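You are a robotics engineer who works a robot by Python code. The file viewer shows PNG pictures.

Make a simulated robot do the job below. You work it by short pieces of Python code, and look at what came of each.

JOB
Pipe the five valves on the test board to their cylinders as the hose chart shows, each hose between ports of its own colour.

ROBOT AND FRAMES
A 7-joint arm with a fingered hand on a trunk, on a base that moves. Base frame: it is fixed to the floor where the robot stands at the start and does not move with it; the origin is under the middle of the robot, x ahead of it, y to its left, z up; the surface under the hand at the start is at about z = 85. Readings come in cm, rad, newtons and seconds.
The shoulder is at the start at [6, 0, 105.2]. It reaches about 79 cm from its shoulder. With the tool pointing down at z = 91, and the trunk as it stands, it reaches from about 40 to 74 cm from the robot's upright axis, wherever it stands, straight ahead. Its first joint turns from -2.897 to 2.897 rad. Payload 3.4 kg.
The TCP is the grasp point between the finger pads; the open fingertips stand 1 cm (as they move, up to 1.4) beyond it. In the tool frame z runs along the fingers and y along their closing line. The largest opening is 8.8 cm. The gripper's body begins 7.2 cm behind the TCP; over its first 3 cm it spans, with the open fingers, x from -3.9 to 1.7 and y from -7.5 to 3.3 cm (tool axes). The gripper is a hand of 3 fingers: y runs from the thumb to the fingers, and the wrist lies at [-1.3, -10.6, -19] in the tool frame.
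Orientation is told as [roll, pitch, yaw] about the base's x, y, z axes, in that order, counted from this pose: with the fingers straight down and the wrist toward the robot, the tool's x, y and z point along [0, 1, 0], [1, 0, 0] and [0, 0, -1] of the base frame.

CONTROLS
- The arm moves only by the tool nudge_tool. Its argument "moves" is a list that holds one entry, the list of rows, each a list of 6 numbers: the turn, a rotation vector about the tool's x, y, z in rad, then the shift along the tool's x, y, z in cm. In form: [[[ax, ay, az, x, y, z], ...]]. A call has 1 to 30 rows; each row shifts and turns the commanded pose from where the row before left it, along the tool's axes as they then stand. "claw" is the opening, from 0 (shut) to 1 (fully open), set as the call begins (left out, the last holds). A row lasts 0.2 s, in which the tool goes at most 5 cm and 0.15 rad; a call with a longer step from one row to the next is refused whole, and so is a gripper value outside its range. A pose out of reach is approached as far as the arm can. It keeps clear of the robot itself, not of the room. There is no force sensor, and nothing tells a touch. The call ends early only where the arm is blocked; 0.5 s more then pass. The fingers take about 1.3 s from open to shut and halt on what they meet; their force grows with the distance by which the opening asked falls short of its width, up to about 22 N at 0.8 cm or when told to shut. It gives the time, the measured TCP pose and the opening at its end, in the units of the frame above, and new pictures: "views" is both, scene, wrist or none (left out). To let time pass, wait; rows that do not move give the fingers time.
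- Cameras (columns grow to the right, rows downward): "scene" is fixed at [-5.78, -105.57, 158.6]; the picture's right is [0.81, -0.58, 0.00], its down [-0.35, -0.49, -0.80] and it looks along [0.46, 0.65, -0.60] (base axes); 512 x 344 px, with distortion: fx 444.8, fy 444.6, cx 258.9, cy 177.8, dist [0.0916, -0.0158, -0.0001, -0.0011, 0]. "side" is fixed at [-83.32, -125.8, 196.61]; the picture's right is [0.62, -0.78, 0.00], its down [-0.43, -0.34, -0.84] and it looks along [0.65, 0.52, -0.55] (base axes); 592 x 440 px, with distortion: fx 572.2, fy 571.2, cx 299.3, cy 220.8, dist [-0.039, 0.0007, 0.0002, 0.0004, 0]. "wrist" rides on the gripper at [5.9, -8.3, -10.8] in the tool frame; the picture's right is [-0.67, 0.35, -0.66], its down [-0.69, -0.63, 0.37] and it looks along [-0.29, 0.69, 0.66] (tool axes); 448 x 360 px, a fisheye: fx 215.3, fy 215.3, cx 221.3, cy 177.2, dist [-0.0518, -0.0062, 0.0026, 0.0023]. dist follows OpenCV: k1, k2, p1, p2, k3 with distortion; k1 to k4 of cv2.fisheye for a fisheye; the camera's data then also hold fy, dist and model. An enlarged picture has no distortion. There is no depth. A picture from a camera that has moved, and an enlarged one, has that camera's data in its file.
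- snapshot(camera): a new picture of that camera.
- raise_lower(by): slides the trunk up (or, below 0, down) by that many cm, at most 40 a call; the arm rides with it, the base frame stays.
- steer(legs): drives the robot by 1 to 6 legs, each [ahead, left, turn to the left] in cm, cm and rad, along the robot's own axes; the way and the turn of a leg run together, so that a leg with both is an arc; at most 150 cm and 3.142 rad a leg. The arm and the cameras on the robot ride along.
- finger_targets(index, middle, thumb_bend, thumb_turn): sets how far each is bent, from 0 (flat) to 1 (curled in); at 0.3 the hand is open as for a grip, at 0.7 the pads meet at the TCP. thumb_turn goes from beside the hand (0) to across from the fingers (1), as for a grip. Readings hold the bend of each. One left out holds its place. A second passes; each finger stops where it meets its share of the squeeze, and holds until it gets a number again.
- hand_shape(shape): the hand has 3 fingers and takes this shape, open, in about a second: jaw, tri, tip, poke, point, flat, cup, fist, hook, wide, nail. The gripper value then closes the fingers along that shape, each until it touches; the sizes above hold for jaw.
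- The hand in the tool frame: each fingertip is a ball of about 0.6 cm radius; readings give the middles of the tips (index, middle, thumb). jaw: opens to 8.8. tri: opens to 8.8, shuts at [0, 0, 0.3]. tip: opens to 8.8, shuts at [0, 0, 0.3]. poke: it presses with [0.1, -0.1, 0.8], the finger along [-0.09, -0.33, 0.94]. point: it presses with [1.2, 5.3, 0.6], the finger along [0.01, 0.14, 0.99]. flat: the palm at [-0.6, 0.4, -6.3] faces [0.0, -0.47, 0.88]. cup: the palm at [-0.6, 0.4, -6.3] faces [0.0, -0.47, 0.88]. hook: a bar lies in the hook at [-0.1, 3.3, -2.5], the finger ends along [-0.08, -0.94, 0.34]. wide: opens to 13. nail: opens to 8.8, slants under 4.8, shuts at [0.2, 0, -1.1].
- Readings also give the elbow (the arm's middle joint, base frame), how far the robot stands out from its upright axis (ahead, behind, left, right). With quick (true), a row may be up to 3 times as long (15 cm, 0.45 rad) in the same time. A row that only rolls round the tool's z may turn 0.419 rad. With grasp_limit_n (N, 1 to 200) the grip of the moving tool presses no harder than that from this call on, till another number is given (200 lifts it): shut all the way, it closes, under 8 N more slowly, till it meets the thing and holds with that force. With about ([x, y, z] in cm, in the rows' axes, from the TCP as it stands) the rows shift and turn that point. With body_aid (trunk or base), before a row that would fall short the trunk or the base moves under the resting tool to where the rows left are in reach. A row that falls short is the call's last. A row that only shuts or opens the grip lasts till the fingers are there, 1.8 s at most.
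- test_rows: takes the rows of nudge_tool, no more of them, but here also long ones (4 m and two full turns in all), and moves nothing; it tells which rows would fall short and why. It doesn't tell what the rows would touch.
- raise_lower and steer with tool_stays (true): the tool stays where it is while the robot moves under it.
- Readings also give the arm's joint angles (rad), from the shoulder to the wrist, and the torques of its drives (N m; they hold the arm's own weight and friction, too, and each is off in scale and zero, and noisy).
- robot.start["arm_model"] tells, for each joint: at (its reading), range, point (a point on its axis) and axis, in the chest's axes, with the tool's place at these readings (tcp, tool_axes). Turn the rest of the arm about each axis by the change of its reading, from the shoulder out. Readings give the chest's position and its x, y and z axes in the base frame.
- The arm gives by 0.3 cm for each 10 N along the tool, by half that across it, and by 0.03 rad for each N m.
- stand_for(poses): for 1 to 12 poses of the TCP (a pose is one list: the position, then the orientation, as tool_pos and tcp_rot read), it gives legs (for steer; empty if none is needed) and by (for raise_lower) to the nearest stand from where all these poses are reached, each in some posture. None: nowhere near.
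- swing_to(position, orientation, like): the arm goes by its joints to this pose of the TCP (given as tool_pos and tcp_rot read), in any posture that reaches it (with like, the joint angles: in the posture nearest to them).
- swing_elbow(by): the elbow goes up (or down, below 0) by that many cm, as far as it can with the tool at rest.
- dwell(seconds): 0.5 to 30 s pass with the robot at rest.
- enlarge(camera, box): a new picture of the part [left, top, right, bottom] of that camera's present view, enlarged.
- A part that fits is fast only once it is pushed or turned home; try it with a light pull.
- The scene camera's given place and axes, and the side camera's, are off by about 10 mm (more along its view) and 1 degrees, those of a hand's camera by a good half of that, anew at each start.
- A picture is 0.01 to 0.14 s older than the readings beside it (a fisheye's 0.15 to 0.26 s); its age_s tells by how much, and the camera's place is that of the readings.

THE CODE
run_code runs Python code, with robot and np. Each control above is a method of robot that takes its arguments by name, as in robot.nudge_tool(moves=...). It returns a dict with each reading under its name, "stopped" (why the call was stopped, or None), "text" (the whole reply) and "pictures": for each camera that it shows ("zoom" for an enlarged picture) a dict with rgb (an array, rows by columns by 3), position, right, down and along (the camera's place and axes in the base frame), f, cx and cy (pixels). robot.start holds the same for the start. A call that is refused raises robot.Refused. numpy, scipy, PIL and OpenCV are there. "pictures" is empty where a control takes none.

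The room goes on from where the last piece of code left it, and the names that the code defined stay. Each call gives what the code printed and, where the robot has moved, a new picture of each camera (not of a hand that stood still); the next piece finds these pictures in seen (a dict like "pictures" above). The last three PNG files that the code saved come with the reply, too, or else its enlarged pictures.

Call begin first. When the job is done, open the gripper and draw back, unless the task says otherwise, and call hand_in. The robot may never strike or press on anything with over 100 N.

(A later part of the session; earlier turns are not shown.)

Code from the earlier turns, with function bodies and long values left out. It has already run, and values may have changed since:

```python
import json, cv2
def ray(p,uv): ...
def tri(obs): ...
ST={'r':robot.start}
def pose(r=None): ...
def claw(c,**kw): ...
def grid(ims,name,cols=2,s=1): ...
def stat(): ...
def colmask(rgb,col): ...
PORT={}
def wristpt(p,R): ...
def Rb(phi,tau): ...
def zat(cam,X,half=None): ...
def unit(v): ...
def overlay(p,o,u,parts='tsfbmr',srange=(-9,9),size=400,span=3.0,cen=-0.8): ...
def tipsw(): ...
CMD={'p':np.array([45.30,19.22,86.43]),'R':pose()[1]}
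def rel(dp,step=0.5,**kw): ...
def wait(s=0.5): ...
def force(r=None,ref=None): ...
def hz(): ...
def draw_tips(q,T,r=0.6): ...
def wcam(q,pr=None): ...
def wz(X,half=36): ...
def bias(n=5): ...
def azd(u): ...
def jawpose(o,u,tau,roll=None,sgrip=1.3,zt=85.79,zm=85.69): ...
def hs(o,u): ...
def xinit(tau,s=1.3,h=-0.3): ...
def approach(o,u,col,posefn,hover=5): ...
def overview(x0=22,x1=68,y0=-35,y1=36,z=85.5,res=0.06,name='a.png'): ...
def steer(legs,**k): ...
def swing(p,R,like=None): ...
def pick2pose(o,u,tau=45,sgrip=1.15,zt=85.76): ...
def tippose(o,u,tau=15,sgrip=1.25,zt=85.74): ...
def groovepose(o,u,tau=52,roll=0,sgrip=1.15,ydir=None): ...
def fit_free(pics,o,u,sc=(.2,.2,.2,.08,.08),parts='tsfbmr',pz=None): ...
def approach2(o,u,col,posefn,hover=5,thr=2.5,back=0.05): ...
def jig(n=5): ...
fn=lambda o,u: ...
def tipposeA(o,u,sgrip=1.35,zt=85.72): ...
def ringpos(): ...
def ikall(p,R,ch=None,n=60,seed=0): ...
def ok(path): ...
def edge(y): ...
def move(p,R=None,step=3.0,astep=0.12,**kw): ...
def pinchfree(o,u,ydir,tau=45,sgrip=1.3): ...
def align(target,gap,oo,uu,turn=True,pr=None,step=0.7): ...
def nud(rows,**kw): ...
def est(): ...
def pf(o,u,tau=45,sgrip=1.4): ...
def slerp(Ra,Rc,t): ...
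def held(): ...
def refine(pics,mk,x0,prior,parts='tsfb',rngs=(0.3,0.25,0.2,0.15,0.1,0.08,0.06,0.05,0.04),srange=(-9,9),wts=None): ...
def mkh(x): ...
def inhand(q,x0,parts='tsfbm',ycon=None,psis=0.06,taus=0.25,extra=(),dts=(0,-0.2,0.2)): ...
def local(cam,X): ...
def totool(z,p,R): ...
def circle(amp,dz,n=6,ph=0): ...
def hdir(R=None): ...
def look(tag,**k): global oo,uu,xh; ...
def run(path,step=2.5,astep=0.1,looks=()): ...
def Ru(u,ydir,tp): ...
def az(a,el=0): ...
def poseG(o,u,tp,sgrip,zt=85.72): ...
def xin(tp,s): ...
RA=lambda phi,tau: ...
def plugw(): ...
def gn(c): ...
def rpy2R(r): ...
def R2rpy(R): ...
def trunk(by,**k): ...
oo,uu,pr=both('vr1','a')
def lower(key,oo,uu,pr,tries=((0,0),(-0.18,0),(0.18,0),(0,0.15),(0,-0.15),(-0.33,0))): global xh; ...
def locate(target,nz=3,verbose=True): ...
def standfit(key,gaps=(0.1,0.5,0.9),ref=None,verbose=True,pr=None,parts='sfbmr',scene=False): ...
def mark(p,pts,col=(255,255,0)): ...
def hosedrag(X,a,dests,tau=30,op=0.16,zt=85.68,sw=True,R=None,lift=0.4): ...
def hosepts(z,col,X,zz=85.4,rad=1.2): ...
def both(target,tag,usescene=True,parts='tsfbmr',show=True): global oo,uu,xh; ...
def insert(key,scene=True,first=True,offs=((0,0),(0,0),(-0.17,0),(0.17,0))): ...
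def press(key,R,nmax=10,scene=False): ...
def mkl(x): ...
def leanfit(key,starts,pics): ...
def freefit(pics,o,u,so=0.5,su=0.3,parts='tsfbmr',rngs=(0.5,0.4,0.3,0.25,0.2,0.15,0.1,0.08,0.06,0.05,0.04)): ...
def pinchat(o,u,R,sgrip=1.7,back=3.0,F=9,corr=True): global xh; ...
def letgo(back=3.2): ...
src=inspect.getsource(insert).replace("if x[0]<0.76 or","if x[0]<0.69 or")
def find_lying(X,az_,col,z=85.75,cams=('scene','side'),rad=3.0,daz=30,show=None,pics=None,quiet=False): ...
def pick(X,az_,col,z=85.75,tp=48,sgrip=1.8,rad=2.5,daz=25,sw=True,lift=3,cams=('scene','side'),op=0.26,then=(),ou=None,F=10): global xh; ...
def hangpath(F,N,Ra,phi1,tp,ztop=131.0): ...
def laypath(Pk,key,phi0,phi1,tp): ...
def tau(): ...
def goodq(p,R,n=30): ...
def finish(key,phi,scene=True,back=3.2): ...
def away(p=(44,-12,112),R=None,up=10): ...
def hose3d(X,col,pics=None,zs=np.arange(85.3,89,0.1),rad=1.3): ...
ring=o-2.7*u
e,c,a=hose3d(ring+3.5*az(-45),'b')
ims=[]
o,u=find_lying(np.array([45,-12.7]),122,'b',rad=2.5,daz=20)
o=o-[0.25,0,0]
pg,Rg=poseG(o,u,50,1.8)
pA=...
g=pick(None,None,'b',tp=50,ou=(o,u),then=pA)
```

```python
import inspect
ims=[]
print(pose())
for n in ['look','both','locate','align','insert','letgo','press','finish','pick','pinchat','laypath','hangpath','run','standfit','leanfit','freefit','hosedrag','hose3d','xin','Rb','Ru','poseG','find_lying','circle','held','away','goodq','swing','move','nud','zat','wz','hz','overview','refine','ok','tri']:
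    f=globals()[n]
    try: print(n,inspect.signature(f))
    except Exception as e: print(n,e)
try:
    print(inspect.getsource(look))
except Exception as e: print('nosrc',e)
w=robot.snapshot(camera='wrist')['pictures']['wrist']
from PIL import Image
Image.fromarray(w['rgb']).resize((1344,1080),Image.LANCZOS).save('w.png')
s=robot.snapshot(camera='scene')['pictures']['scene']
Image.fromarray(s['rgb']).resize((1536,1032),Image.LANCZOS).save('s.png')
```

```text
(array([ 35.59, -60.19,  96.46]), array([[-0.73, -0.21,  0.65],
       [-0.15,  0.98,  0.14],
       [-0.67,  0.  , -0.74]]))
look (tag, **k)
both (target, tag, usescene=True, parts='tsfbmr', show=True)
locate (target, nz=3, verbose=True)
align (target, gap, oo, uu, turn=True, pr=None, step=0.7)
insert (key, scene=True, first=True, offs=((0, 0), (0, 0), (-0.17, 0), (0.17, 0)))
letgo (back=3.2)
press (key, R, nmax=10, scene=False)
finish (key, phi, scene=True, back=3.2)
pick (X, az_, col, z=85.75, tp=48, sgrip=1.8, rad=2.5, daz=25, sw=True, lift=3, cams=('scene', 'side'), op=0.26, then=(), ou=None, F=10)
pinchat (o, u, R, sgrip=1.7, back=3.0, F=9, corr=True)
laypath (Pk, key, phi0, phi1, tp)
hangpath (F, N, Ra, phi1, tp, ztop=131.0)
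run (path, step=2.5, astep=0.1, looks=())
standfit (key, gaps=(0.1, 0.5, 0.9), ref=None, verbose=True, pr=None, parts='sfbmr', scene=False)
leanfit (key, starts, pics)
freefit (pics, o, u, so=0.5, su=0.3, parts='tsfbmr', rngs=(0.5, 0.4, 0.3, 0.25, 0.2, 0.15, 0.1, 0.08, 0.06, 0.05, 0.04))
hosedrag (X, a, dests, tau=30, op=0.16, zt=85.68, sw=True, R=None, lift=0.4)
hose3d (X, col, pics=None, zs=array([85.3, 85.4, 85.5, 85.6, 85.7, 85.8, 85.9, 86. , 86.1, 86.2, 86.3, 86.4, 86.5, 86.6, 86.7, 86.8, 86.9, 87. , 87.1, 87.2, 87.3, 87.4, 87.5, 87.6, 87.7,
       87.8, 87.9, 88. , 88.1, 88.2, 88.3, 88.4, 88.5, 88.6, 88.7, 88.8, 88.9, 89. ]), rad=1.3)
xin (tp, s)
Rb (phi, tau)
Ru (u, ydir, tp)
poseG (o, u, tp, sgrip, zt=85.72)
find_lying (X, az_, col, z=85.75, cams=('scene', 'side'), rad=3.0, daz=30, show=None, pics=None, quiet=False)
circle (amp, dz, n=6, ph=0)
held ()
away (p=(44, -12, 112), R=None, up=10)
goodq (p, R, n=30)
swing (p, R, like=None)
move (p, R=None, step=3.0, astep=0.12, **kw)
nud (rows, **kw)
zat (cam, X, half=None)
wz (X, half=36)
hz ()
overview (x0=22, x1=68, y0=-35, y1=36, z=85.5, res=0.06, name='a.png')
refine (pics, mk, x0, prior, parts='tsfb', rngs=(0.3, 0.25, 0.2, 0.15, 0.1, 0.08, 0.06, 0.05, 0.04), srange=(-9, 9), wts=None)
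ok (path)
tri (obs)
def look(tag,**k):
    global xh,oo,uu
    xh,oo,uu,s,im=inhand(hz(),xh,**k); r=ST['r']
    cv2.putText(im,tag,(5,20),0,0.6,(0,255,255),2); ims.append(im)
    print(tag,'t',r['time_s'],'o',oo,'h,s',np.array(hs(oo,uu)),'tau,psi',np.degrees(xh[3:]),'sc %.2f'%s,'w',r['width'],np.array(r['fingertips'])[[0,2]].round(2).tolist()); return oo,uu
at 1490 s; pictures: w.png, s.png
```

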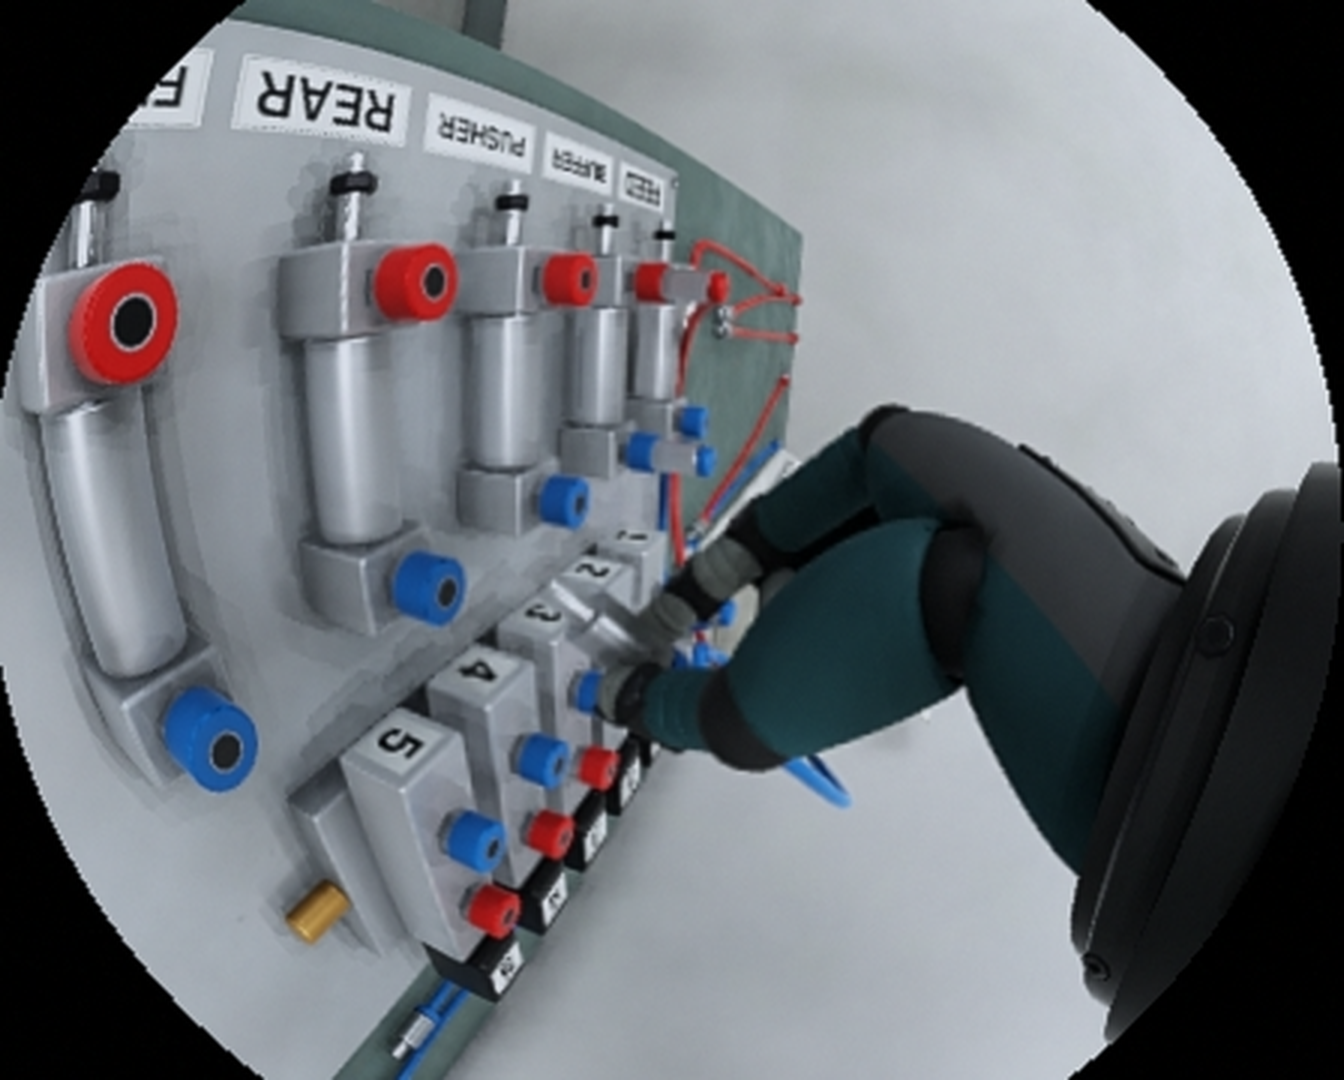

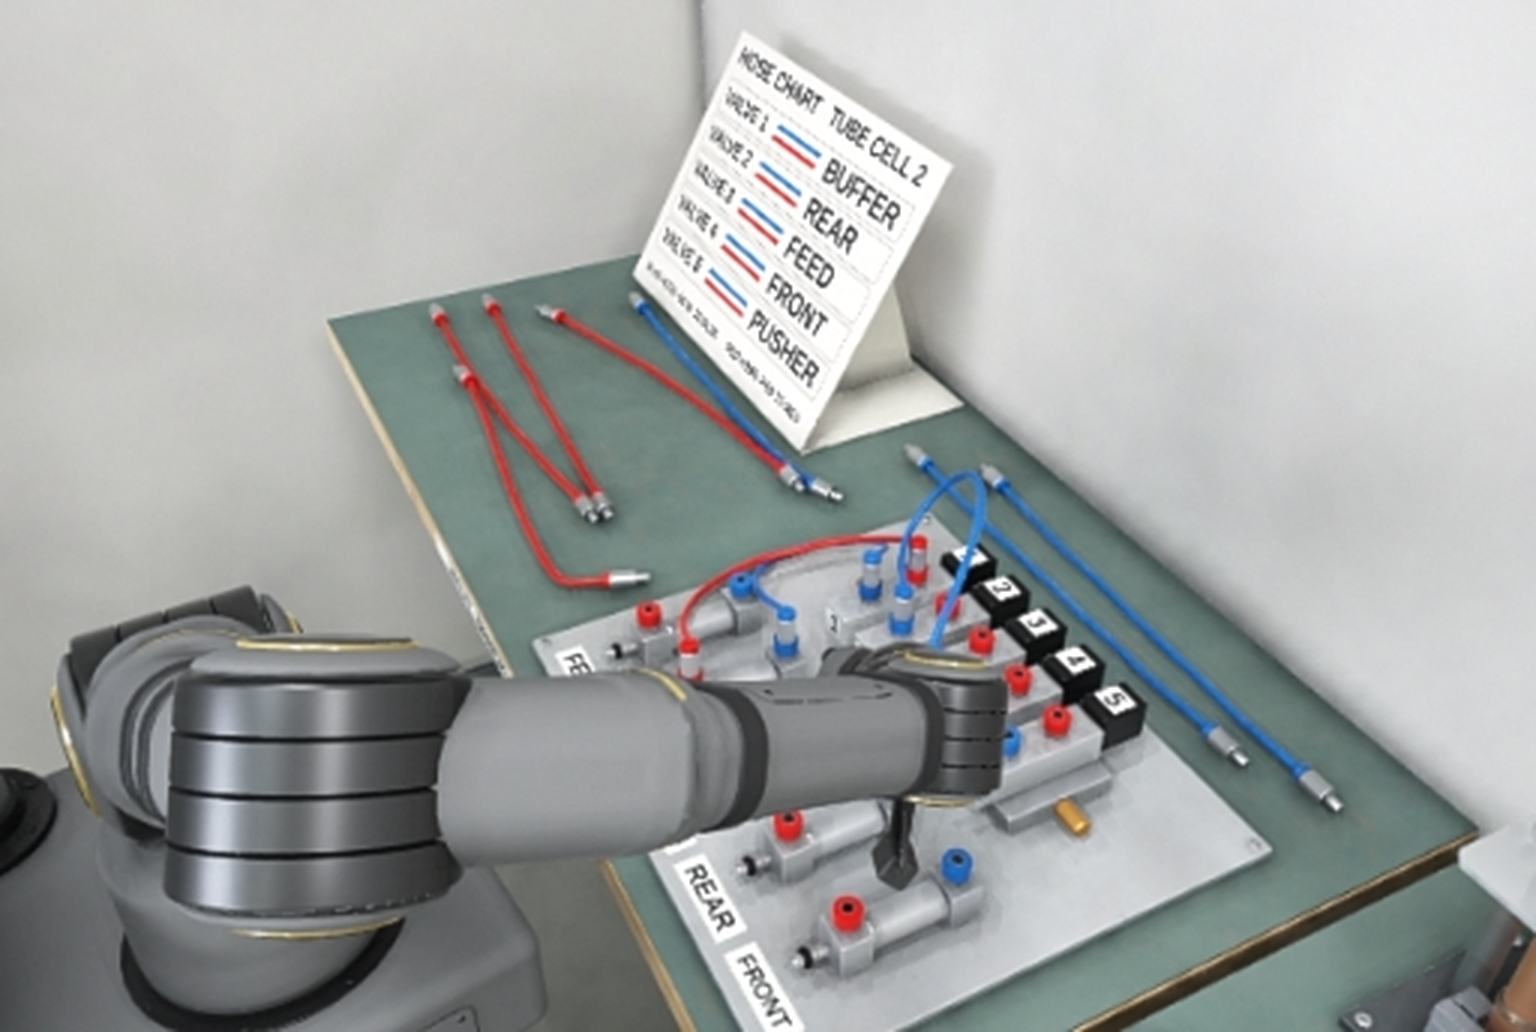

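```python
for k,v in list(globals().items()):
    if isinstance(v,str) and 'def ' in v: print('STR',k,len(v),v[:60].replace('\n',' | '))
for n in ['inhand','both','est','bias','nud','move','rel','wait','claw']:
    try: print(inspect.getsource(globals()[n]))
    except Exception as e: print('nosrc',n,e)
ims=[]
xh=xin(5,1.7); look('a',taus=(-10,0,10,20),parts='tsfb')
ims.append(hz()); grid(ims,'a.png',2)
```

```text
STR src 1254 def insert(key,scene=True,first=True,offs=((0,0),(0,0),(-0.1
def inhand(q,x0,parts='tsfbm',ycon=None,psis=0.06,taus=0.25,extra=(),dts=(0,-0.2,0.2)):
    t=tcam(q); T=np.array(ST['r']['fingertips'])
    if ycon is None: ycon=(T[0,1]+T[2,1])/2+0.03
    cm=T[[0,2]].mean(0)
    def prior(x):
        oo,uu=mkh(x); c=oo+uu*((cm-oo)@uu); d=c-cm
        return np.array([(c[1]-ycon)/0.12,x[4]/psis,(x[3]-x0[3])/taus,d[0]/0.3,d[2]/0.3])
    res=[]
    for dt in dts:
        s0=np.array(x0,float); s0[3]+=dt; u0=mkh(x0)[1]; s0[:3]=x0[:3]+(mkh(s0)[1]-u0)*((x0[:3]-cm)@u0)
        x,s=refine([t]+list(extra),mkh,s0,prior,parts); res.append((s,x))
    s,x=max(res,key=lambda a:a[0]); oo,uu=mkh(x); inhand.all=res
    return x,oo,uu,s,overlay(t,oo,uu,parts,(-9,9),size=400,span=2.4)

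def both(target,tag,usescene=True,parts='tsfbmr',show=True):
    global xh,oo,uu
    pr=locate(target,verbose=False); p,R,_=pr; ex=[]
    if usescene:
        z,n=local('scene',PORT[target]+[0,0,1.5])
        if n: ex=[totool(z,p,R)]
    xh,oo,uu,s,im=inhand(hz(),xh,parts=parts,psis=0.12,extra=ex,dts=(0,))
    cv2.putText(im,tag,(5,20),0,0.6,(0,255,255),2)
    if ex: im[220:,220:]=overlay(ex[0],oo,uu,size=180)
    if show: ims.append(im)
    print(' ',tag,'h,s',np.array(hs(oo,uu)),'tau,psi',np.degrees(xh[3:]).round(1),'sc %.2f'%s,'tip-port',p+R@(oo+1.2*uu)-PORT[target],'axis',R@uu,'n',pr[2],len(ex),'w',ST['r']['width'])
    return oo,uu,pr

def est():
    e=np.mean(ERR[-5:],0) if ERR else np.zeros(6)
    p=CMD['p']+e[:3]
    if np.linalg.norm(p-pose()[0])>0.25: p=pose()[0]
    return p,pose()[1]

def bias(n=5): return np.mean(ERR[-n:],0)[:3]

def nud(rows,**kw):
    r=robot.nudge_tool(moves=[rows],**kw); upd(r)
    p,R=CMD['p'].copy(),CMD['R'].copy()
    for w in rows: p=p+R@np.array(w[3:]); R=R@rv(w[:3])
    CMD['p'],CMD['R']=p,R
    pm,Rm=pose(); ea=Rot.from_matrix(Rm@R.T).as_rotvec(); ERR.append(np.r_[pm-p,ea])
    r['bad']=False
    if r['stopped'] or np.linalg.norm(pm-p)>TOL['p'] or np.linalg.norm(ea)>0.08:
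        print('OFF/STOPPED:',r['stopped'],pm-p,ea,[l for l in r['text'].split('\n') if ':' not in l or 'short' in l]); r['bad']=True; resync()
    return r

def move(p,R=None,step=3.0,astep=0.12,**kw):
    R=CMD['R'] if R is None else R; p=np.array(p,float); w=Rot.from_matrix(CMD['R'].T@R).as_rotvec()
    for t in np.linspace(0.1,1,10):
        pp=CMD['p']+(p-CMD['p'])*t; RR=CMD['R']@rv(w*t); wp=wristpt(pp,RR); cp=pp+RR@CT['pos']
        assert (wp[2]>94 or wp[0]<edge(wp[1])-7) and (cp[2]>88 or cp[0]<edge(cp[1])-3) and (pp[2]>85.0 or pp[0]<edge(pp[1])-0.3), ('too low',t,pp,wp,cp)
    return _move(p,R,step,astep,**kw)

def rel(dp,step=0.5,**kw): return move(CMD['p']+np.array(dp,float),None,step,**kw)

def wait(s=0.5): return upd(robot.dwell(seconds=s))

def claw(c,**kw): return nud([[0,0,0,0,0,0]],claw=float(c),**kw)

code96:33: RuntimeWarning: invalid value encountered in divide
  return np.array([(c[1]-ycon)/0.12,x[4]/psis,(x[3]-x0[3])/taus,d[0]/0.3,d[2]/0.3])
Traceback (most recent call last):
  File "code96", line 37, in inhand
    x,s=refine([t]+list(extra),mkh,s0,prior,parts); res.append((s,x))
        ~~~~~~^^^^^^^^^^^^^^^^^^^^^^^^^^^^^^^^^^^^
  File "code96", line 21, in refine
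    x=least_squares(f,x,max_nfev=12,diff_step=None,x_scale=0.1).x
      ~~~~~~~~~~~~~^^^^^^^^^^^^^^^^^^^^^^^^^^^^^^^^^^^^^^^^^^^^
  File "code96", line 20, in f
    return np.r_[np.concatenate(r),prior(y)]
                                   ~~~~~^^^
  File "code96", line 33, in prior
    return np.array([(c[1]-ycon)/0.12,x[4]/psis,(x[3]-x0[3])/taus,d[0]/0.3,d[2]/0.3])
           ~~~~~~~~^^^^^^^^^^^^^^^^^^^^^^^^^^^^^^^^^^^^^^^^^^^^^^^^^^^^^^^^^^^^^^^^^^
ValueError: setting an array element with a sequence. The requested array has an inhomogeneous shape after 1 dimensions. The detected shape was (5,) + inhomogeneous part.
at 1490 s; pictures: 2787_zoom.png
```

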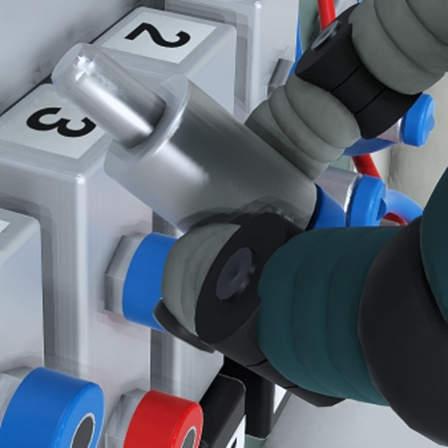

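```python
print(src)
ims=[]
for t0 in (-10,5,20):
    xh=xin(t0,1.8); look('a%d'%t0,dts=(0,),parts='tsfb')
grid(ims,'a.png',3)
import dis
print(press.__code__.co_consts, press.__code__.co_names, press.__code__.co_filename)
```

```text
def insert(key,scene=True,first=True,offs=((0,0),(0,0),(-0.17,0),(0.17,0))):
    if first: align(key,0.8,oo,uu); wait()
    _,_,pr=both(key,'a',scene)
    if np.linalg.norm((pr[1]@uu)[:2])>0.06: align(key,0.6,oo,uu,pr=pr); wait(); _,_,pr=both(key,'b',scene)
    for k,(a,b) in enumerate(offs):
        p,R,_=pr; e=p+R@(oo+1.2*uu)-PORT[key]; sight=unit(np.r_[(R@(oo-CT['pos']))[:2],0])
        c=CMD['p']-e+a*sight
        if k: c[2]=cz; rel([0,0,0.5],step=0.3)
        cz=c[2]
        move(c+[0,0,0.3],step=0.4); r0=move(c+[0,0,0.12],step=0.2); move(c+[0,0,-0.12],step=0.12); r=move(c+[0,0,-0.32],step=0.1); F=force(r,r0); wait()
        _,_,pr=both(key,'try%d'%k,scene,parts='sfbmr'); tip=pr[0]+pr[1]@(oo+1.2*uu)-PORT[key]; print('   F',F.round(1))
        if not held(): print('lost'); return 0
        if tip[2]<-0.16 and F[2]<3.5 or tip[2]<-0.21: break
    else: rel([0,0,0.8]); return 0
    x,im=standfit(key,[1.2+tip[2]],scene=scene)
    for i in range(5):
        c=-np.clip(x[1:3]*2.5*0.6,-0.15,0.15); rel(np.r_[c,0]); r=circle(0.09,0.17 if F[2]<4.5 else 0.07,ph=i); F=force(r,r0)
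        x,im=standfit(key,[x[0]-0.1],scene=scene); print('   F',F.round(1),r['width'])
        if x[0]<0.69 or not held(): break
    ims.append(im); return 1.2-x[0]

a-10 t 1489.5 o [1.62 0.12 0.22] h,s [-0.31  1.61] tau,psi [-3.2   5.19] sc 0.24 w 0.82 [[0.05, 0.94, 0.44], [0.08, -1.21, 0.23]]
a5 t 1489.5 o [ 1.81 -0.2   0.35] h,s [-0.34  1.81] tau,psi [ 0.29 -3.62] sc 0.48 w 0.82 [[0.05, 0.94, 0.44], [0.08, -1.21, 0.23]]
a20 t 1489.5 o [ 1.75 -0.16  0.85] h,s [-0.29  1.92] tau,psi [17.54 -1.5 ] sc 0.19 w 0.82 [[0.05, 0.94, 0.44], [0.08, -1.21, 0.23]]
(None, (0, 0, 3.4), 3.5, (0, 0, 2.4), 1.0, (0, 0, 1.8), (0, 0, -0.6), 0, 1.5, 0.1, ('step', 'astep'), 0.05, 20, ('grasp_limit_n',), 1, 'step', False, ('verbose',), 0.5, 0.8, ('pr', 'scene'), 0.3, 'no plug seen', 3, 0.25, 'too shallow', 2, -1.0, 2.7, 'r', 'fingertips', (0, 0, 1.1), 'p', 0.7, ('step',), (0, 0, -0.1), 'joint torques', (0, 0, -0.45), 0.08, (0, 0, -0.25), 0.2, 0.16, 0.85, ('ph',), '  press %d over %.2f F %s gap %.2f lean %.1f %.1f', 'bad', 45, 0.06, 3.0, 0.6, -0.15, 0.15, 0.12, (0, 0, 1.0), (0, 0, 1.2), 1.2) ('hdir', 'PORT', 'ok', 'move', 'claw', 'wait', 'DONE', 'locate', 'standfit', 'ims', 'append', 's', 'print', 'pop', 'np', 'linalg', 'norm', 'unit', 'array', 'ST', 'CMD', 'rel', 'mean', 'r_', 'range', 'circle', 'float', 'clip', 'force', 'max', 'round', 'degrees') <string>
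at 1490 s; pictures: a.png
```

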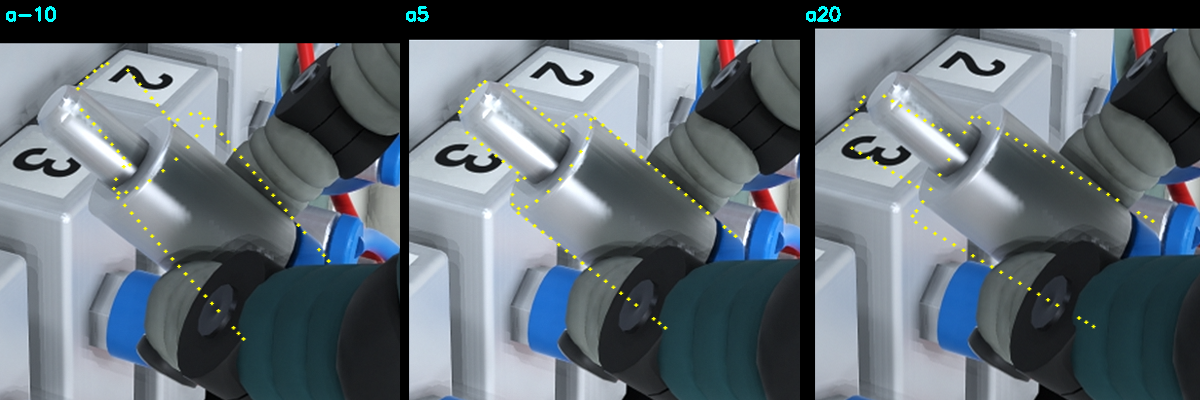

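```python
ims=[]
xh=xin(2,1.8); look('a',dts=(0,),parts='tsfb')
def repivot(key,want=50,rf=0.85,n=4):
    "turn the plug in the pinch by leaning its stem on the far side of a fitting"
    global xh
    p,R,_=locate(key); off=CMD['p']-p; h=hdir(); K=PORT[key]; T=np.array(ST['r']['fingertips']); cm=T[[0,2]].mean(0)
    c=oo+uu*((cm-oo)@uu); L=(oo+1.2*uu-c)@uu; th0=np.arcsin(-(R@uu)@h); th1=th0-np.radians(want-tau()); print('L',L,'th',np.degrees([th0,th1]))
    lat=np.cross([0,0,1],h); dl=(R@(oo+1.2*uu-c))@lat
    pt=lambda th,ex=0: K+h*(rf+ex+0.3*np.cos(th)+L*np.sin(th))+[0,0,-0.4-0.3*np.sin(th)+L*np.cos(th)]-dl*lat-R@c+off
    move(pt(th0,0.3)+[0,0,1.2],step=1.0); move(pt(th0,0.3),step=0.4); look('beside',dts=(0,),parts='sfb')
    for th in np.linspace(th0,th1,n+1)[1:]:
        t_=xh[3]; move(pt(th),step=0.25); wait()
        d=(th0-th1)/n; u0=mkh(xh)[1]; s=(xh[:3]-cm)@u0; xh[3]+=d; xh[:3]+=(mkh(xh)[1]-u0)*s
        look('th%.0f'%np.degrees(th),dts=(0,-0.15),parts='sfb')
        if not held(): break
    rel(h*0.2); rel([0,0,2.0],step=0.7)
repivot('cb4',want=50)
look('end',dts=(0,-0.2,0.2))
grid(ims,'a.png',4)
```

```text
a t 1489.5 o [ 1.81 -0.2   0.35] h,s [-0.34  1.81] tau,psi [ 0.21 -3.68] sc 0.48 w 0.82 [[0.05, 0.94, 0.44], [0.08, -1.21, 0.23]]
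  locate ['cb4', 'cb5', 'cb3', 'cr4'] d [ 0.15 -0.01  0.04] res 0.4
L 2.9417862646347817 th [47.74 -2.05]
beside t 1492.2 o [ 1.52 -0.07  0.58] h,s [-0.19  1.62] tau,psi [14.02  0.54] sc 0.21 w 0.82 [[0.0, 1.02, 0.4], [0.19, -1.19, 0.32]]
th35 t 1494.6 o [ 1.72 -0.02  0.64] h,s [-0.36  1.8 ] tau,psi [9.02 0.02] sc 0.49 w 0.83 [[-0.02, 1.11, 0.37], [0.02, -1.18, 0.31]]
th23 t 1496.5 o [1.67 0.03 1.  ] h,s [-0.41  1.91] tau,psi [18.67  3.69] sc 0.46 w 0.82 [[0.13, 0.88, 0.25], [0.08, -1.01, 0.16]]
th10 t 1498.4 o [1.58 0.01 1.34] h,s [-0.44  2.02] tau,psi [27.91  1.87] sc 0.44 w 0.82 [[0.13, 0.88, 0.25], [0.08, -1.01, 0.16]]
th-2 t 1500.3 o [1.37 0.13 1.72] h,s [-0.6   2.11] tau,psi [35.55  4.93] sc 0.40 w 0.82 [[0.13, 0.88, 0.25], [0.06, -0.95, 0.24]]
end t 1502.2 o [1.41 0.16 1.17] h,s [-0.52  1.76] tau,psi [23.15  6.77] sc 0.18 w 0.0 [[0.17, 0.44, 0.44], [-0.02, -0.55, 0.33]]
at 1502 s; pictures: scene, wrist, side, a.png
```

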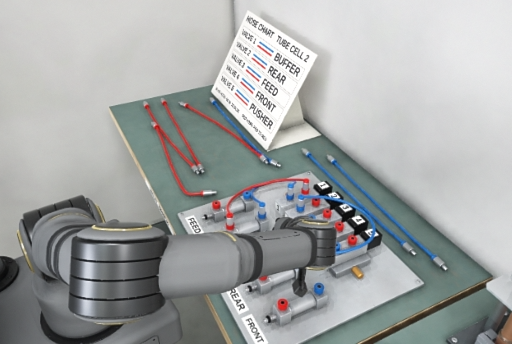

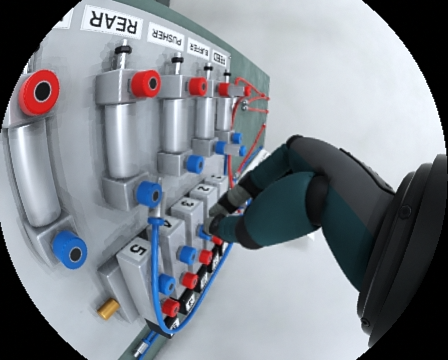

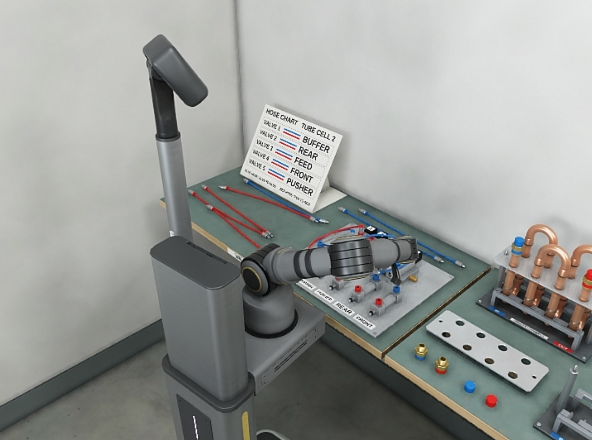

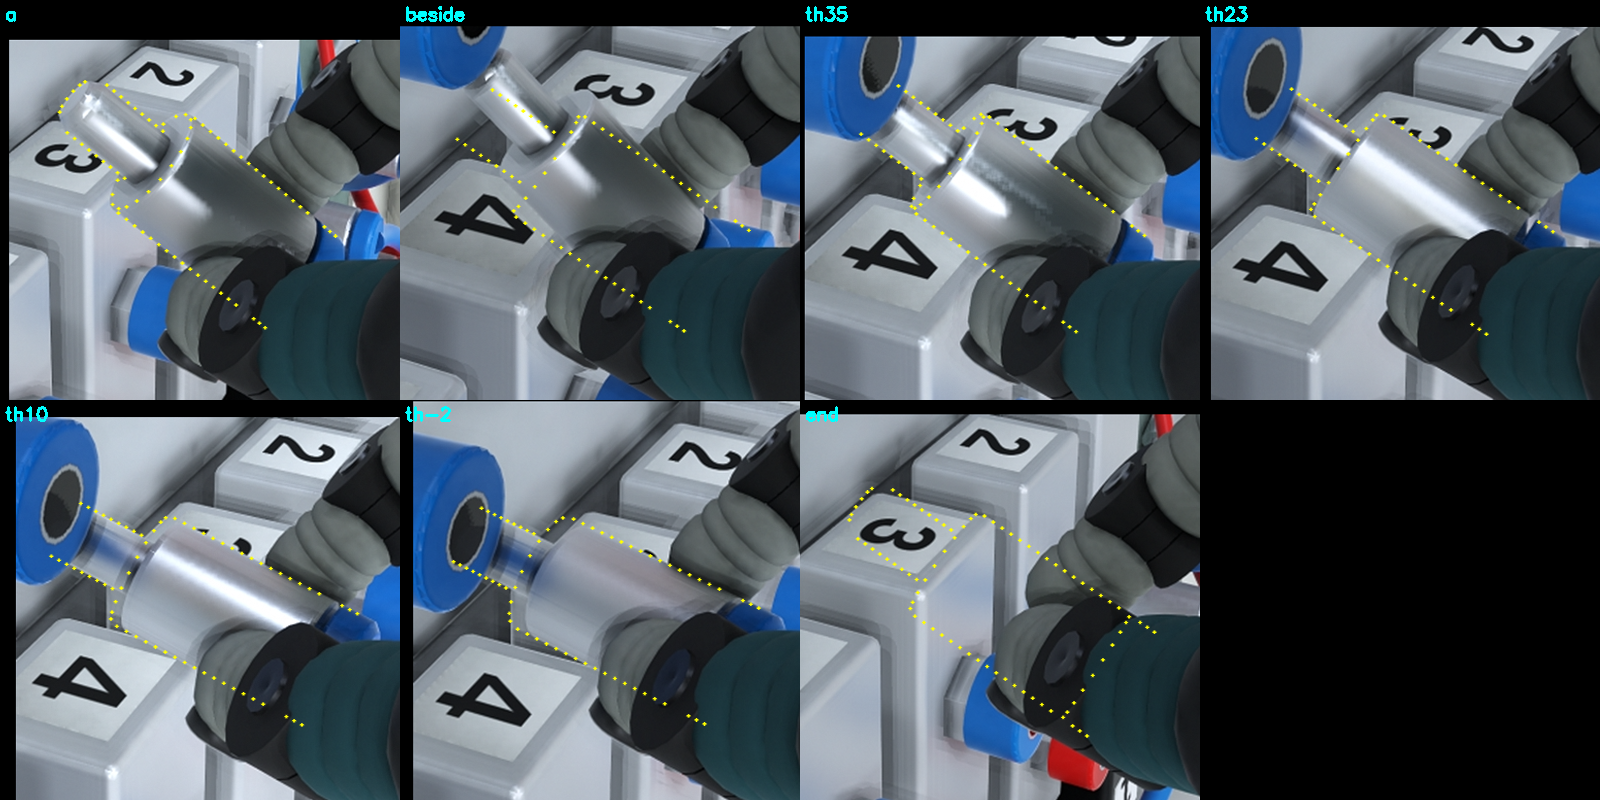

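```python
ims=[]
claw(0.26)
w1=wz(np.array([38,-60.5,89.5]),half=50); ims.append(w1)
path=[(CMD['p']+[-1,0,6],CMD['R']),(np.array([36,-58,102.]),Rb(-25,55))]
if ok(path):
    for p_,R_ in path: move(p_,R_)
wait()
X=np.array([39,-60.5,89.5]); w2=wz(X,half=50); ims+=[w2,zat('scene',X,40),zat('side',X,36)]
grid(ims,'a.png',2)
```

```text
at 1507 s; pictures: scene, wrist, side, a.png
```

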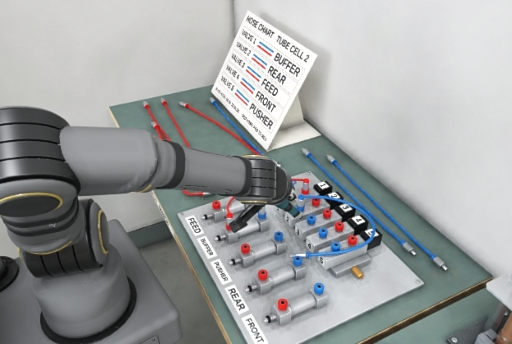

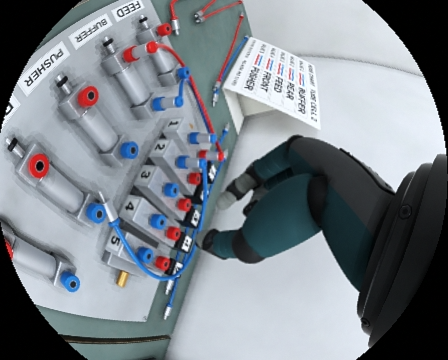

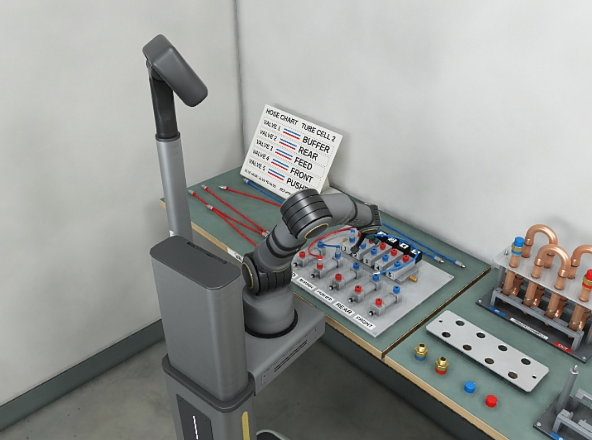

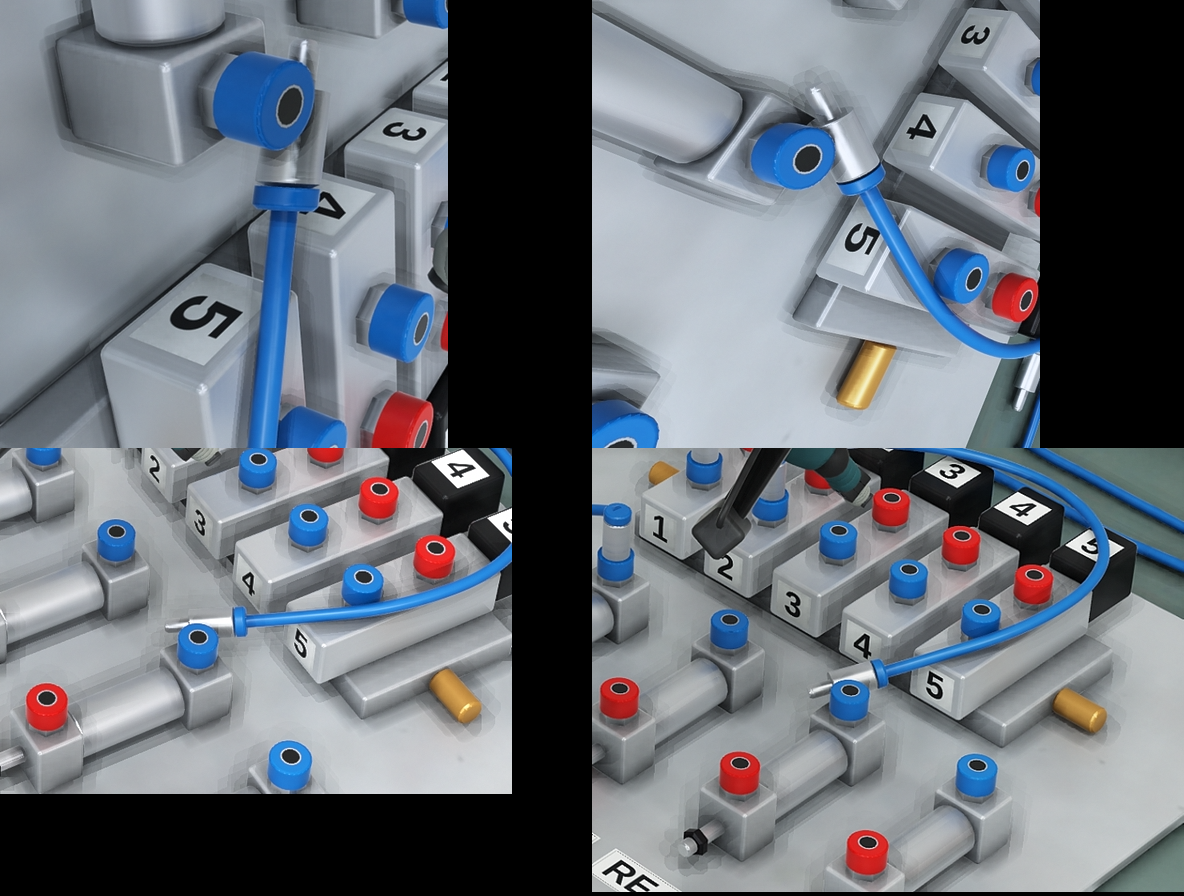

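```python
zs,_=local('scene',X)
def ringpt(p,col='b'): pass
# tip and ring by triangulation
s1=448/ w1['rgb'].shape[1]
tip,e=tri([(w1,np.array([305,45.])),(w2,np.array([815-592,91.]))]); rg,e2=tri([(w1,np.array([286,198.])),(w2,np.array([861-592,181.]))]); print(tip,e,rg,e2)
u=unit(tip-rg); o=tip-1.2*u
o,u,s=freefit([w1,w2],o,u,so=0.4,su=0.15); print(o,u,azd(u),s)
ims=[overlay(p,o,u) for p in (w1,w2,zs)]; grid(ims,'a.png',3)
c=o-1.7*u; d=PORT['cb4']-c; print('fitting along',d@u,'lat',d@az(azd(u)-90))
for tp in (40,48,55):
    R=Ru(u,az(azd(u)-90),tp); pg=c-R@np.array([0.05,-0.05,0.3]); print(tp,goodq(pg,R),wristpt(pg,R))
stat()
```

```text
[ 35.3  -58.31  89.5 ] [0.00879857260054009, 0.0087985726005512] [ 37.9  -60.54  90.13] [0.011345747414029484, 0.011345747414034334]
[ 36.03 -59.06  89.47] [-0.79  0.56 -0.24] 144.771424647039 0.21143068730701212
fitting along 1.1398386259486748 lat -1.2427412374752411
40 [ 0.54  0.89  0.06  1.43  0.68  1.27 -1.66] [ 39.27 -74.27 106.58]
48 [ 0.7   1.03  0.32  1.27  0.46  1.36 -1.44] [ 41.09 -75.56 105.05]
55 [ 0.71  1.14  0.36  1.12  0.41  1.48 -1.33] [ 42.53 -76.57 103.48]
t 1506.9 p [35.93, -58.01, 102.21] rot [-0.615, 0.002, 1.133] w 2.26 q [1.976, 0.555, 1.67, 2.351, 0.377, 0.297, -2.136] el [-4.74, -64.95, 133.52] base [-8.32, -51.19, -0.008] tr [-58.6, 0.4]
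at 1507 s; pictures: a.png
```

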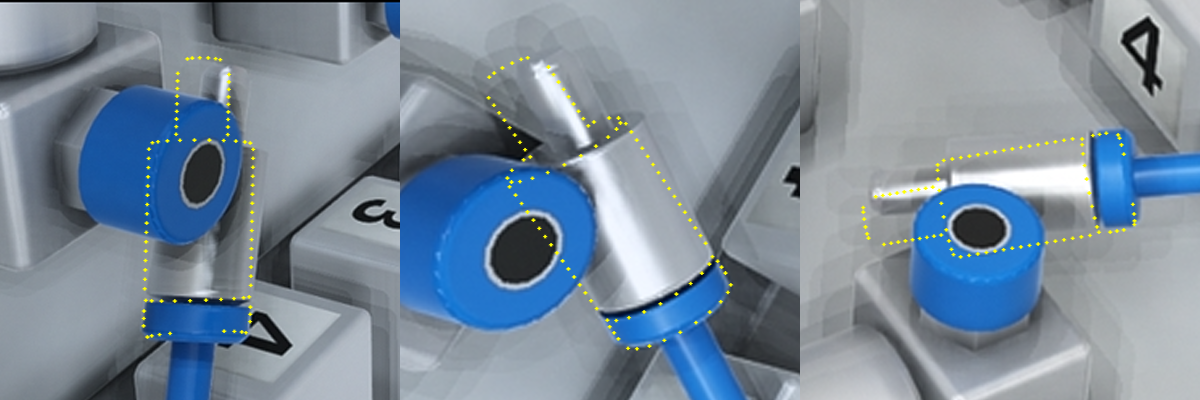

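```python
ims=[]
u=unit(tip-rg); o=tip-1.2*u
Rg=Ru(u,az(azd(u)-90),48); m=np.array([0.05,-0.05,0.3]); pg=o-1.8*u-Rg@m
move(CMD['p']+[0,0,5]); swing(pg+[0,0,14],Rg,like=goodq(pg+[0,0,10],Rg)); stat()
K=PORT['cb4']
then=[(pg+[0.5,0.5,5],Rg),(K+[1.5,0,8],slerp(Rg,Rb(-41,48),0.5)),(K+[1,0,8],Rb(-41,48)),(K+[0,0,5.8],Rb(-25,48))]
print(ok([(pg+[0,0,4],Rg),(pg,Rg)]+then))
move(pg+[0,0,6],Rg); move(pg+[0,0,3],Rg,step=1.5); wait()
w3=wz(o-0.8*u,half=40); ims=[overlay(w3,o,u),w3]
grid(ims,'a.png',2)
```

```text
t 1510.4 p [37.71, -60.44, 104.2] rot [0.656, 0.003, 0.861] w 2.26 q [0.731, 0.757, 0.319, 1.262, 0.564, 1.578, -1.215] el [13.15, -64.07, 127.83] base [-8.32, -51.19, -0.008] tr [-58.6, 0.4]
True
at 1513 s; pictures: scene, wrist, side, a.png
```

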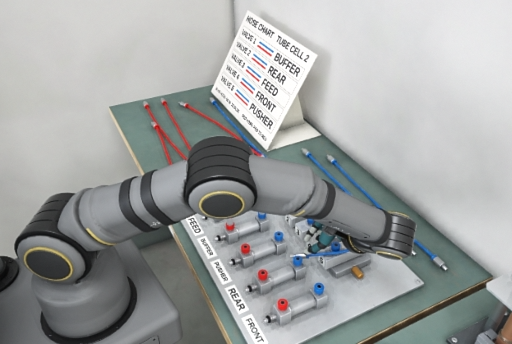

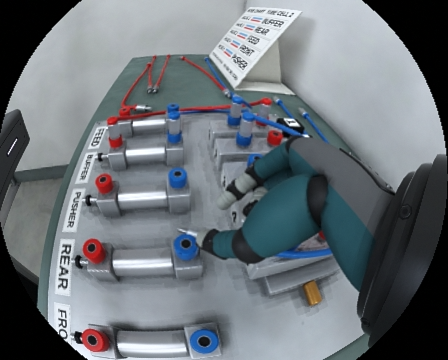

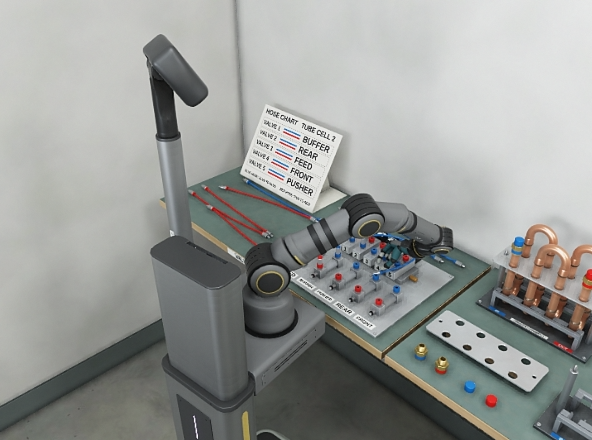

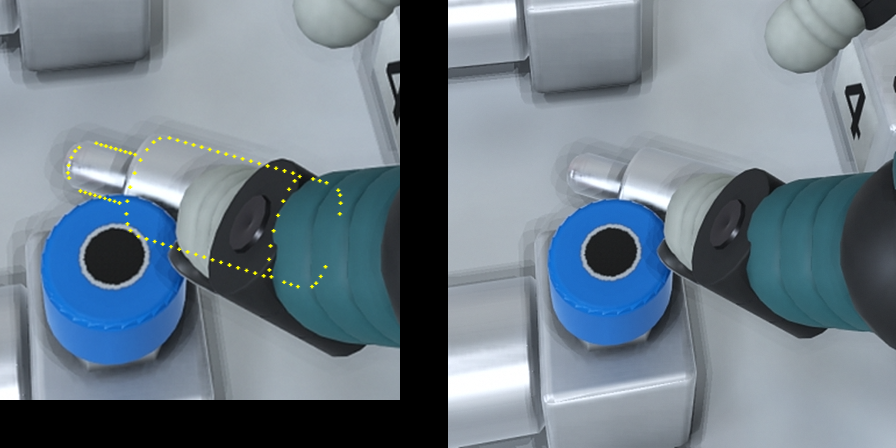

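```python
ims=[]
claw(0.235); print(ST['r']['fingertips'])
p,R,n=locate('cb4'); off=CMD['p']-p; print(off,bias(3))
pn=pg+off
r0=move(pn+[0,0,1.6],Rg,step=0.7); r0=move(pn+[0,0,1.2],Rg,step=0.4)
for zz in (0.9,0.6,0.3,0.1,-0.05):
    r=move(pn+[0,0,zz],Rg,step=0.3); F=force(r,r0); print(zz,F.round(1),np.array(r['fingertips'])[[0,2]].round(2).tolist())
    if F[2]>4: break
    if zz in (0.6,): w=wz(o-0.8*u); ims.append(overlay(w,o,u))
wait(); w=wz(o-0.8*u); ims.append(overlay(w,o,u)); print(tipsw())
zs,_=local('scene',o); ims.append(overlay(zs,o,u))
grid(ims,'a.png',3)
```

```text
[[0.05, 1.73, 0.3], [-0.71, -0.25, -3.9], [0.02, -1.65, 0.3]]
  locate ['cb4', 'cb5', 'cb3', 'cr4'] d [0.18 0.03 0.13] res 0.2
[-0.2   0.05 -0.02] [ 0.04 -0.07 -0.12]
0.9 [ 0.6  0.2 -0.2] [[0.0, 1.54, 0.31], [0.02, -1.65, 0.3]]
0.6 [ 0.4 -0.4  0.4] [[0.0, 1.54, 0.31], [0.02, -1.65, 0.3]]
0.3 [ 0.6 -0.7  0.4] [[0.0, 1.54, 0.31], [0.02, -1.65, 0.3]]
0.1 [ 0.5 -0.2 -0.3] [[0.0, 1.54, 0.31], [0.05, -1.88, 0.21]]
-0.05 [ 1.1 -0.8 -0.3] [[0.0, 1.54, 0.31], [0.02, -1.71, 0.29]]
[[ 38.33 -59.05  90.  ]
 [ 39.54 -62.43  92.92]
 [ 36.27 -61.54  89.91]]
at 1518 s; pictures: scene, wrist, side, a.png
```

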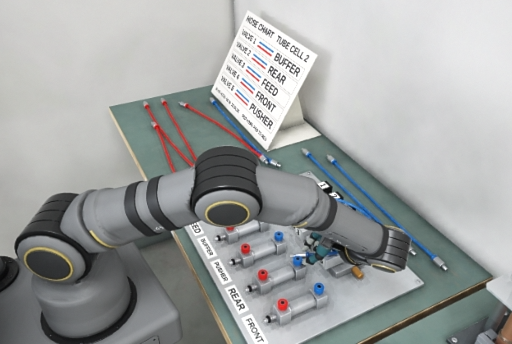

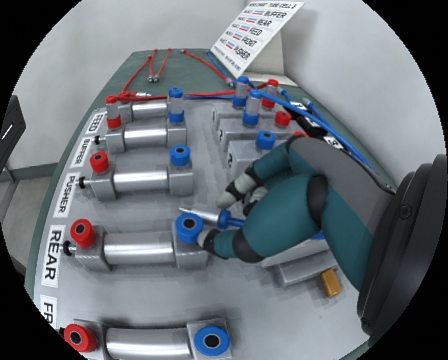

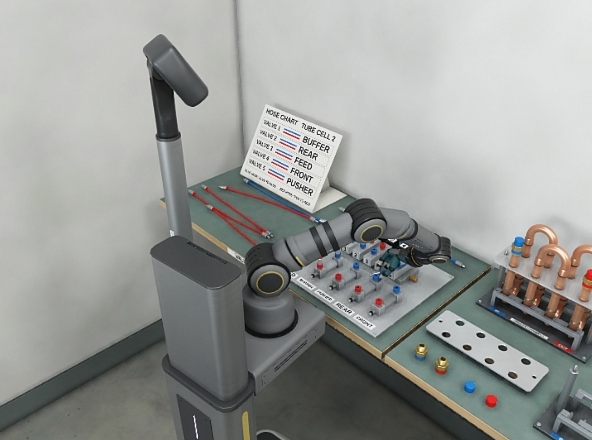

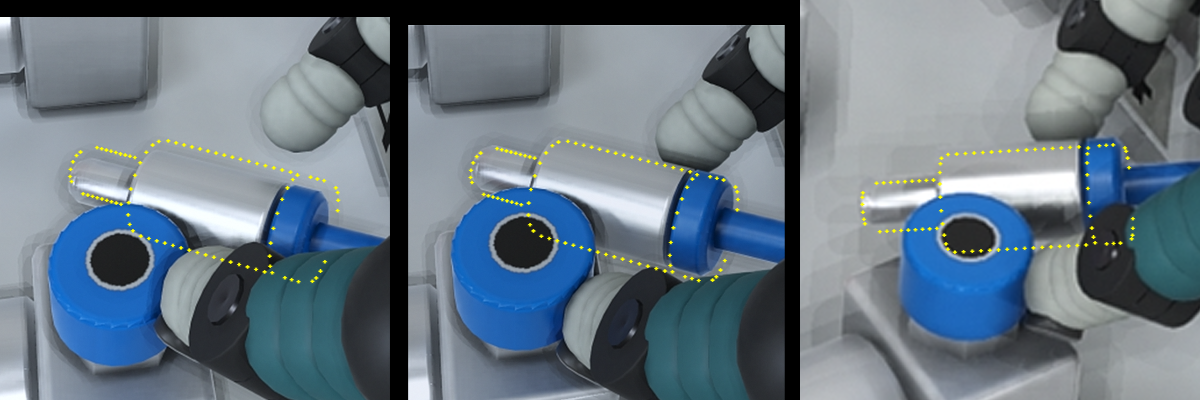

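```python
ims=[]
rel([0,0,-0.1],step=0.1)
claw(0.0,grasp_limit_n=10); wait(); xh=xin(48,1.8); print(held(),ST['r']['width'])
look('closed',parts='tsfbmr')
if held():
    rel(np.r_[0.3*az(49)[:2],0.8],step=0.4); rel([0,0,2.2],step=0.8); look('lift',parts='tsfbmr')
grid(ims,'a.png',3)
```

```text
True 1.19
closed t 1521.8 o [1.15 0.45 1.71] h,s [-0.22  2.05] tau,psi [49.95  2.34] sc 0.41 w 1.19 [[0.03, 1.35, 0.3], [-0.23, -0.76, 0.2]]
lift t 1523.8 o [1.28 0.4  1.68] h,s [-0.33  2.09] tau,psi [43.61 -0.49] sc 0.44 w 1.18 [[0.03, 1.35, 0.3], [-0.05, -0.93, 0.21]]
at 1524 s; pictures: scene, wrist, side, a.png
```

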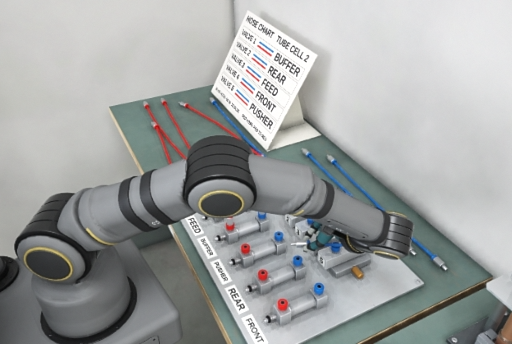

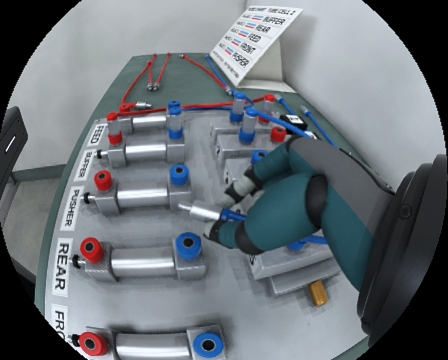

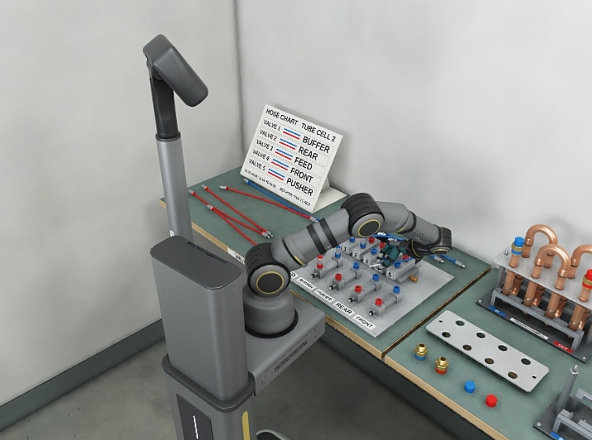

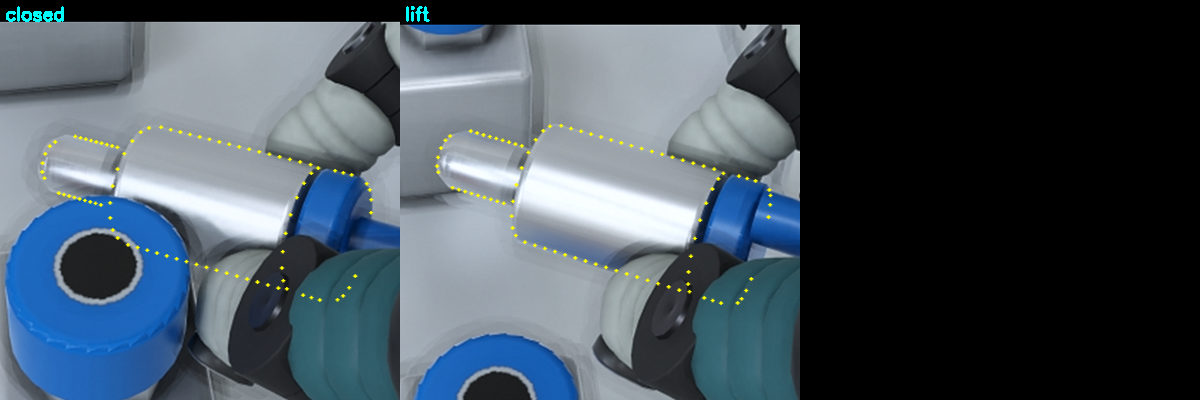

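```python
ims=[]
Rf=Rb(-41,44)
path=[(K+[1.5,0,6.5],slerp(Rg,Rf,0.2)),(K+[1.5,0,7.5],slerp(Rg,Rf,0.6)),(K+[1,0,7.5],Rf),(K+[0,0,5.8],Rb(-25,44))]
if ok(path): print(run(path,step=1.5,astep=0.1,looks=(0,1,2,3)))
stat(); grid(ims,'a.png',4)
```

```text
w0 t 1524.8 o [1.37 0.32 1.44] h,s [-0.17  1.98] tau,psi [41.45  1.04] sc 0.43 w 1.18 [[0.03, 1.35, 0.3], [-0.18, -0.92, 0.16]]
w1 t 1526.5 o [1.22 0.28 1.68] h,s [-0.05  2.07] tau,psi [52.73 -1.32] sc 0.13 w 1.17 [[-0.05, 1.22, 0.34], [-0.12, -0.77, 0.19]]
w2 t 1529.0 o [1.4  0.02 1.39] h,s [0.11 1.97] tau,psi [47.87 -5.28] sc 0.23 w 1.19 [[-0.05, 1.22, 0.34], [-0.12, -0.77, 0.19]]
w3 t 1530.9 o [1.67 0.22 1.67] h,s [-0.08  2.36] tau,psi [42.92 -2.01] sc 0.20 w 1.19 [[-0.05, 1.22, 0.34], [-0.12, -0.77, 0.19]]
True
t 1530.9 p [35.56, -60.19, 96.3] rot [-0.801, 0.0, 1.132] w 1.19 q [1.883, 0.895, 1.41, 2.473, -0.016, -0.037, -2.215] el [-5.46, -71.98, 127.26] base [-8.32, -51.19, -0.008] tr [-58.6, 0.4]
at 1531 s; pictures: scene, wrist, side, a.png
```

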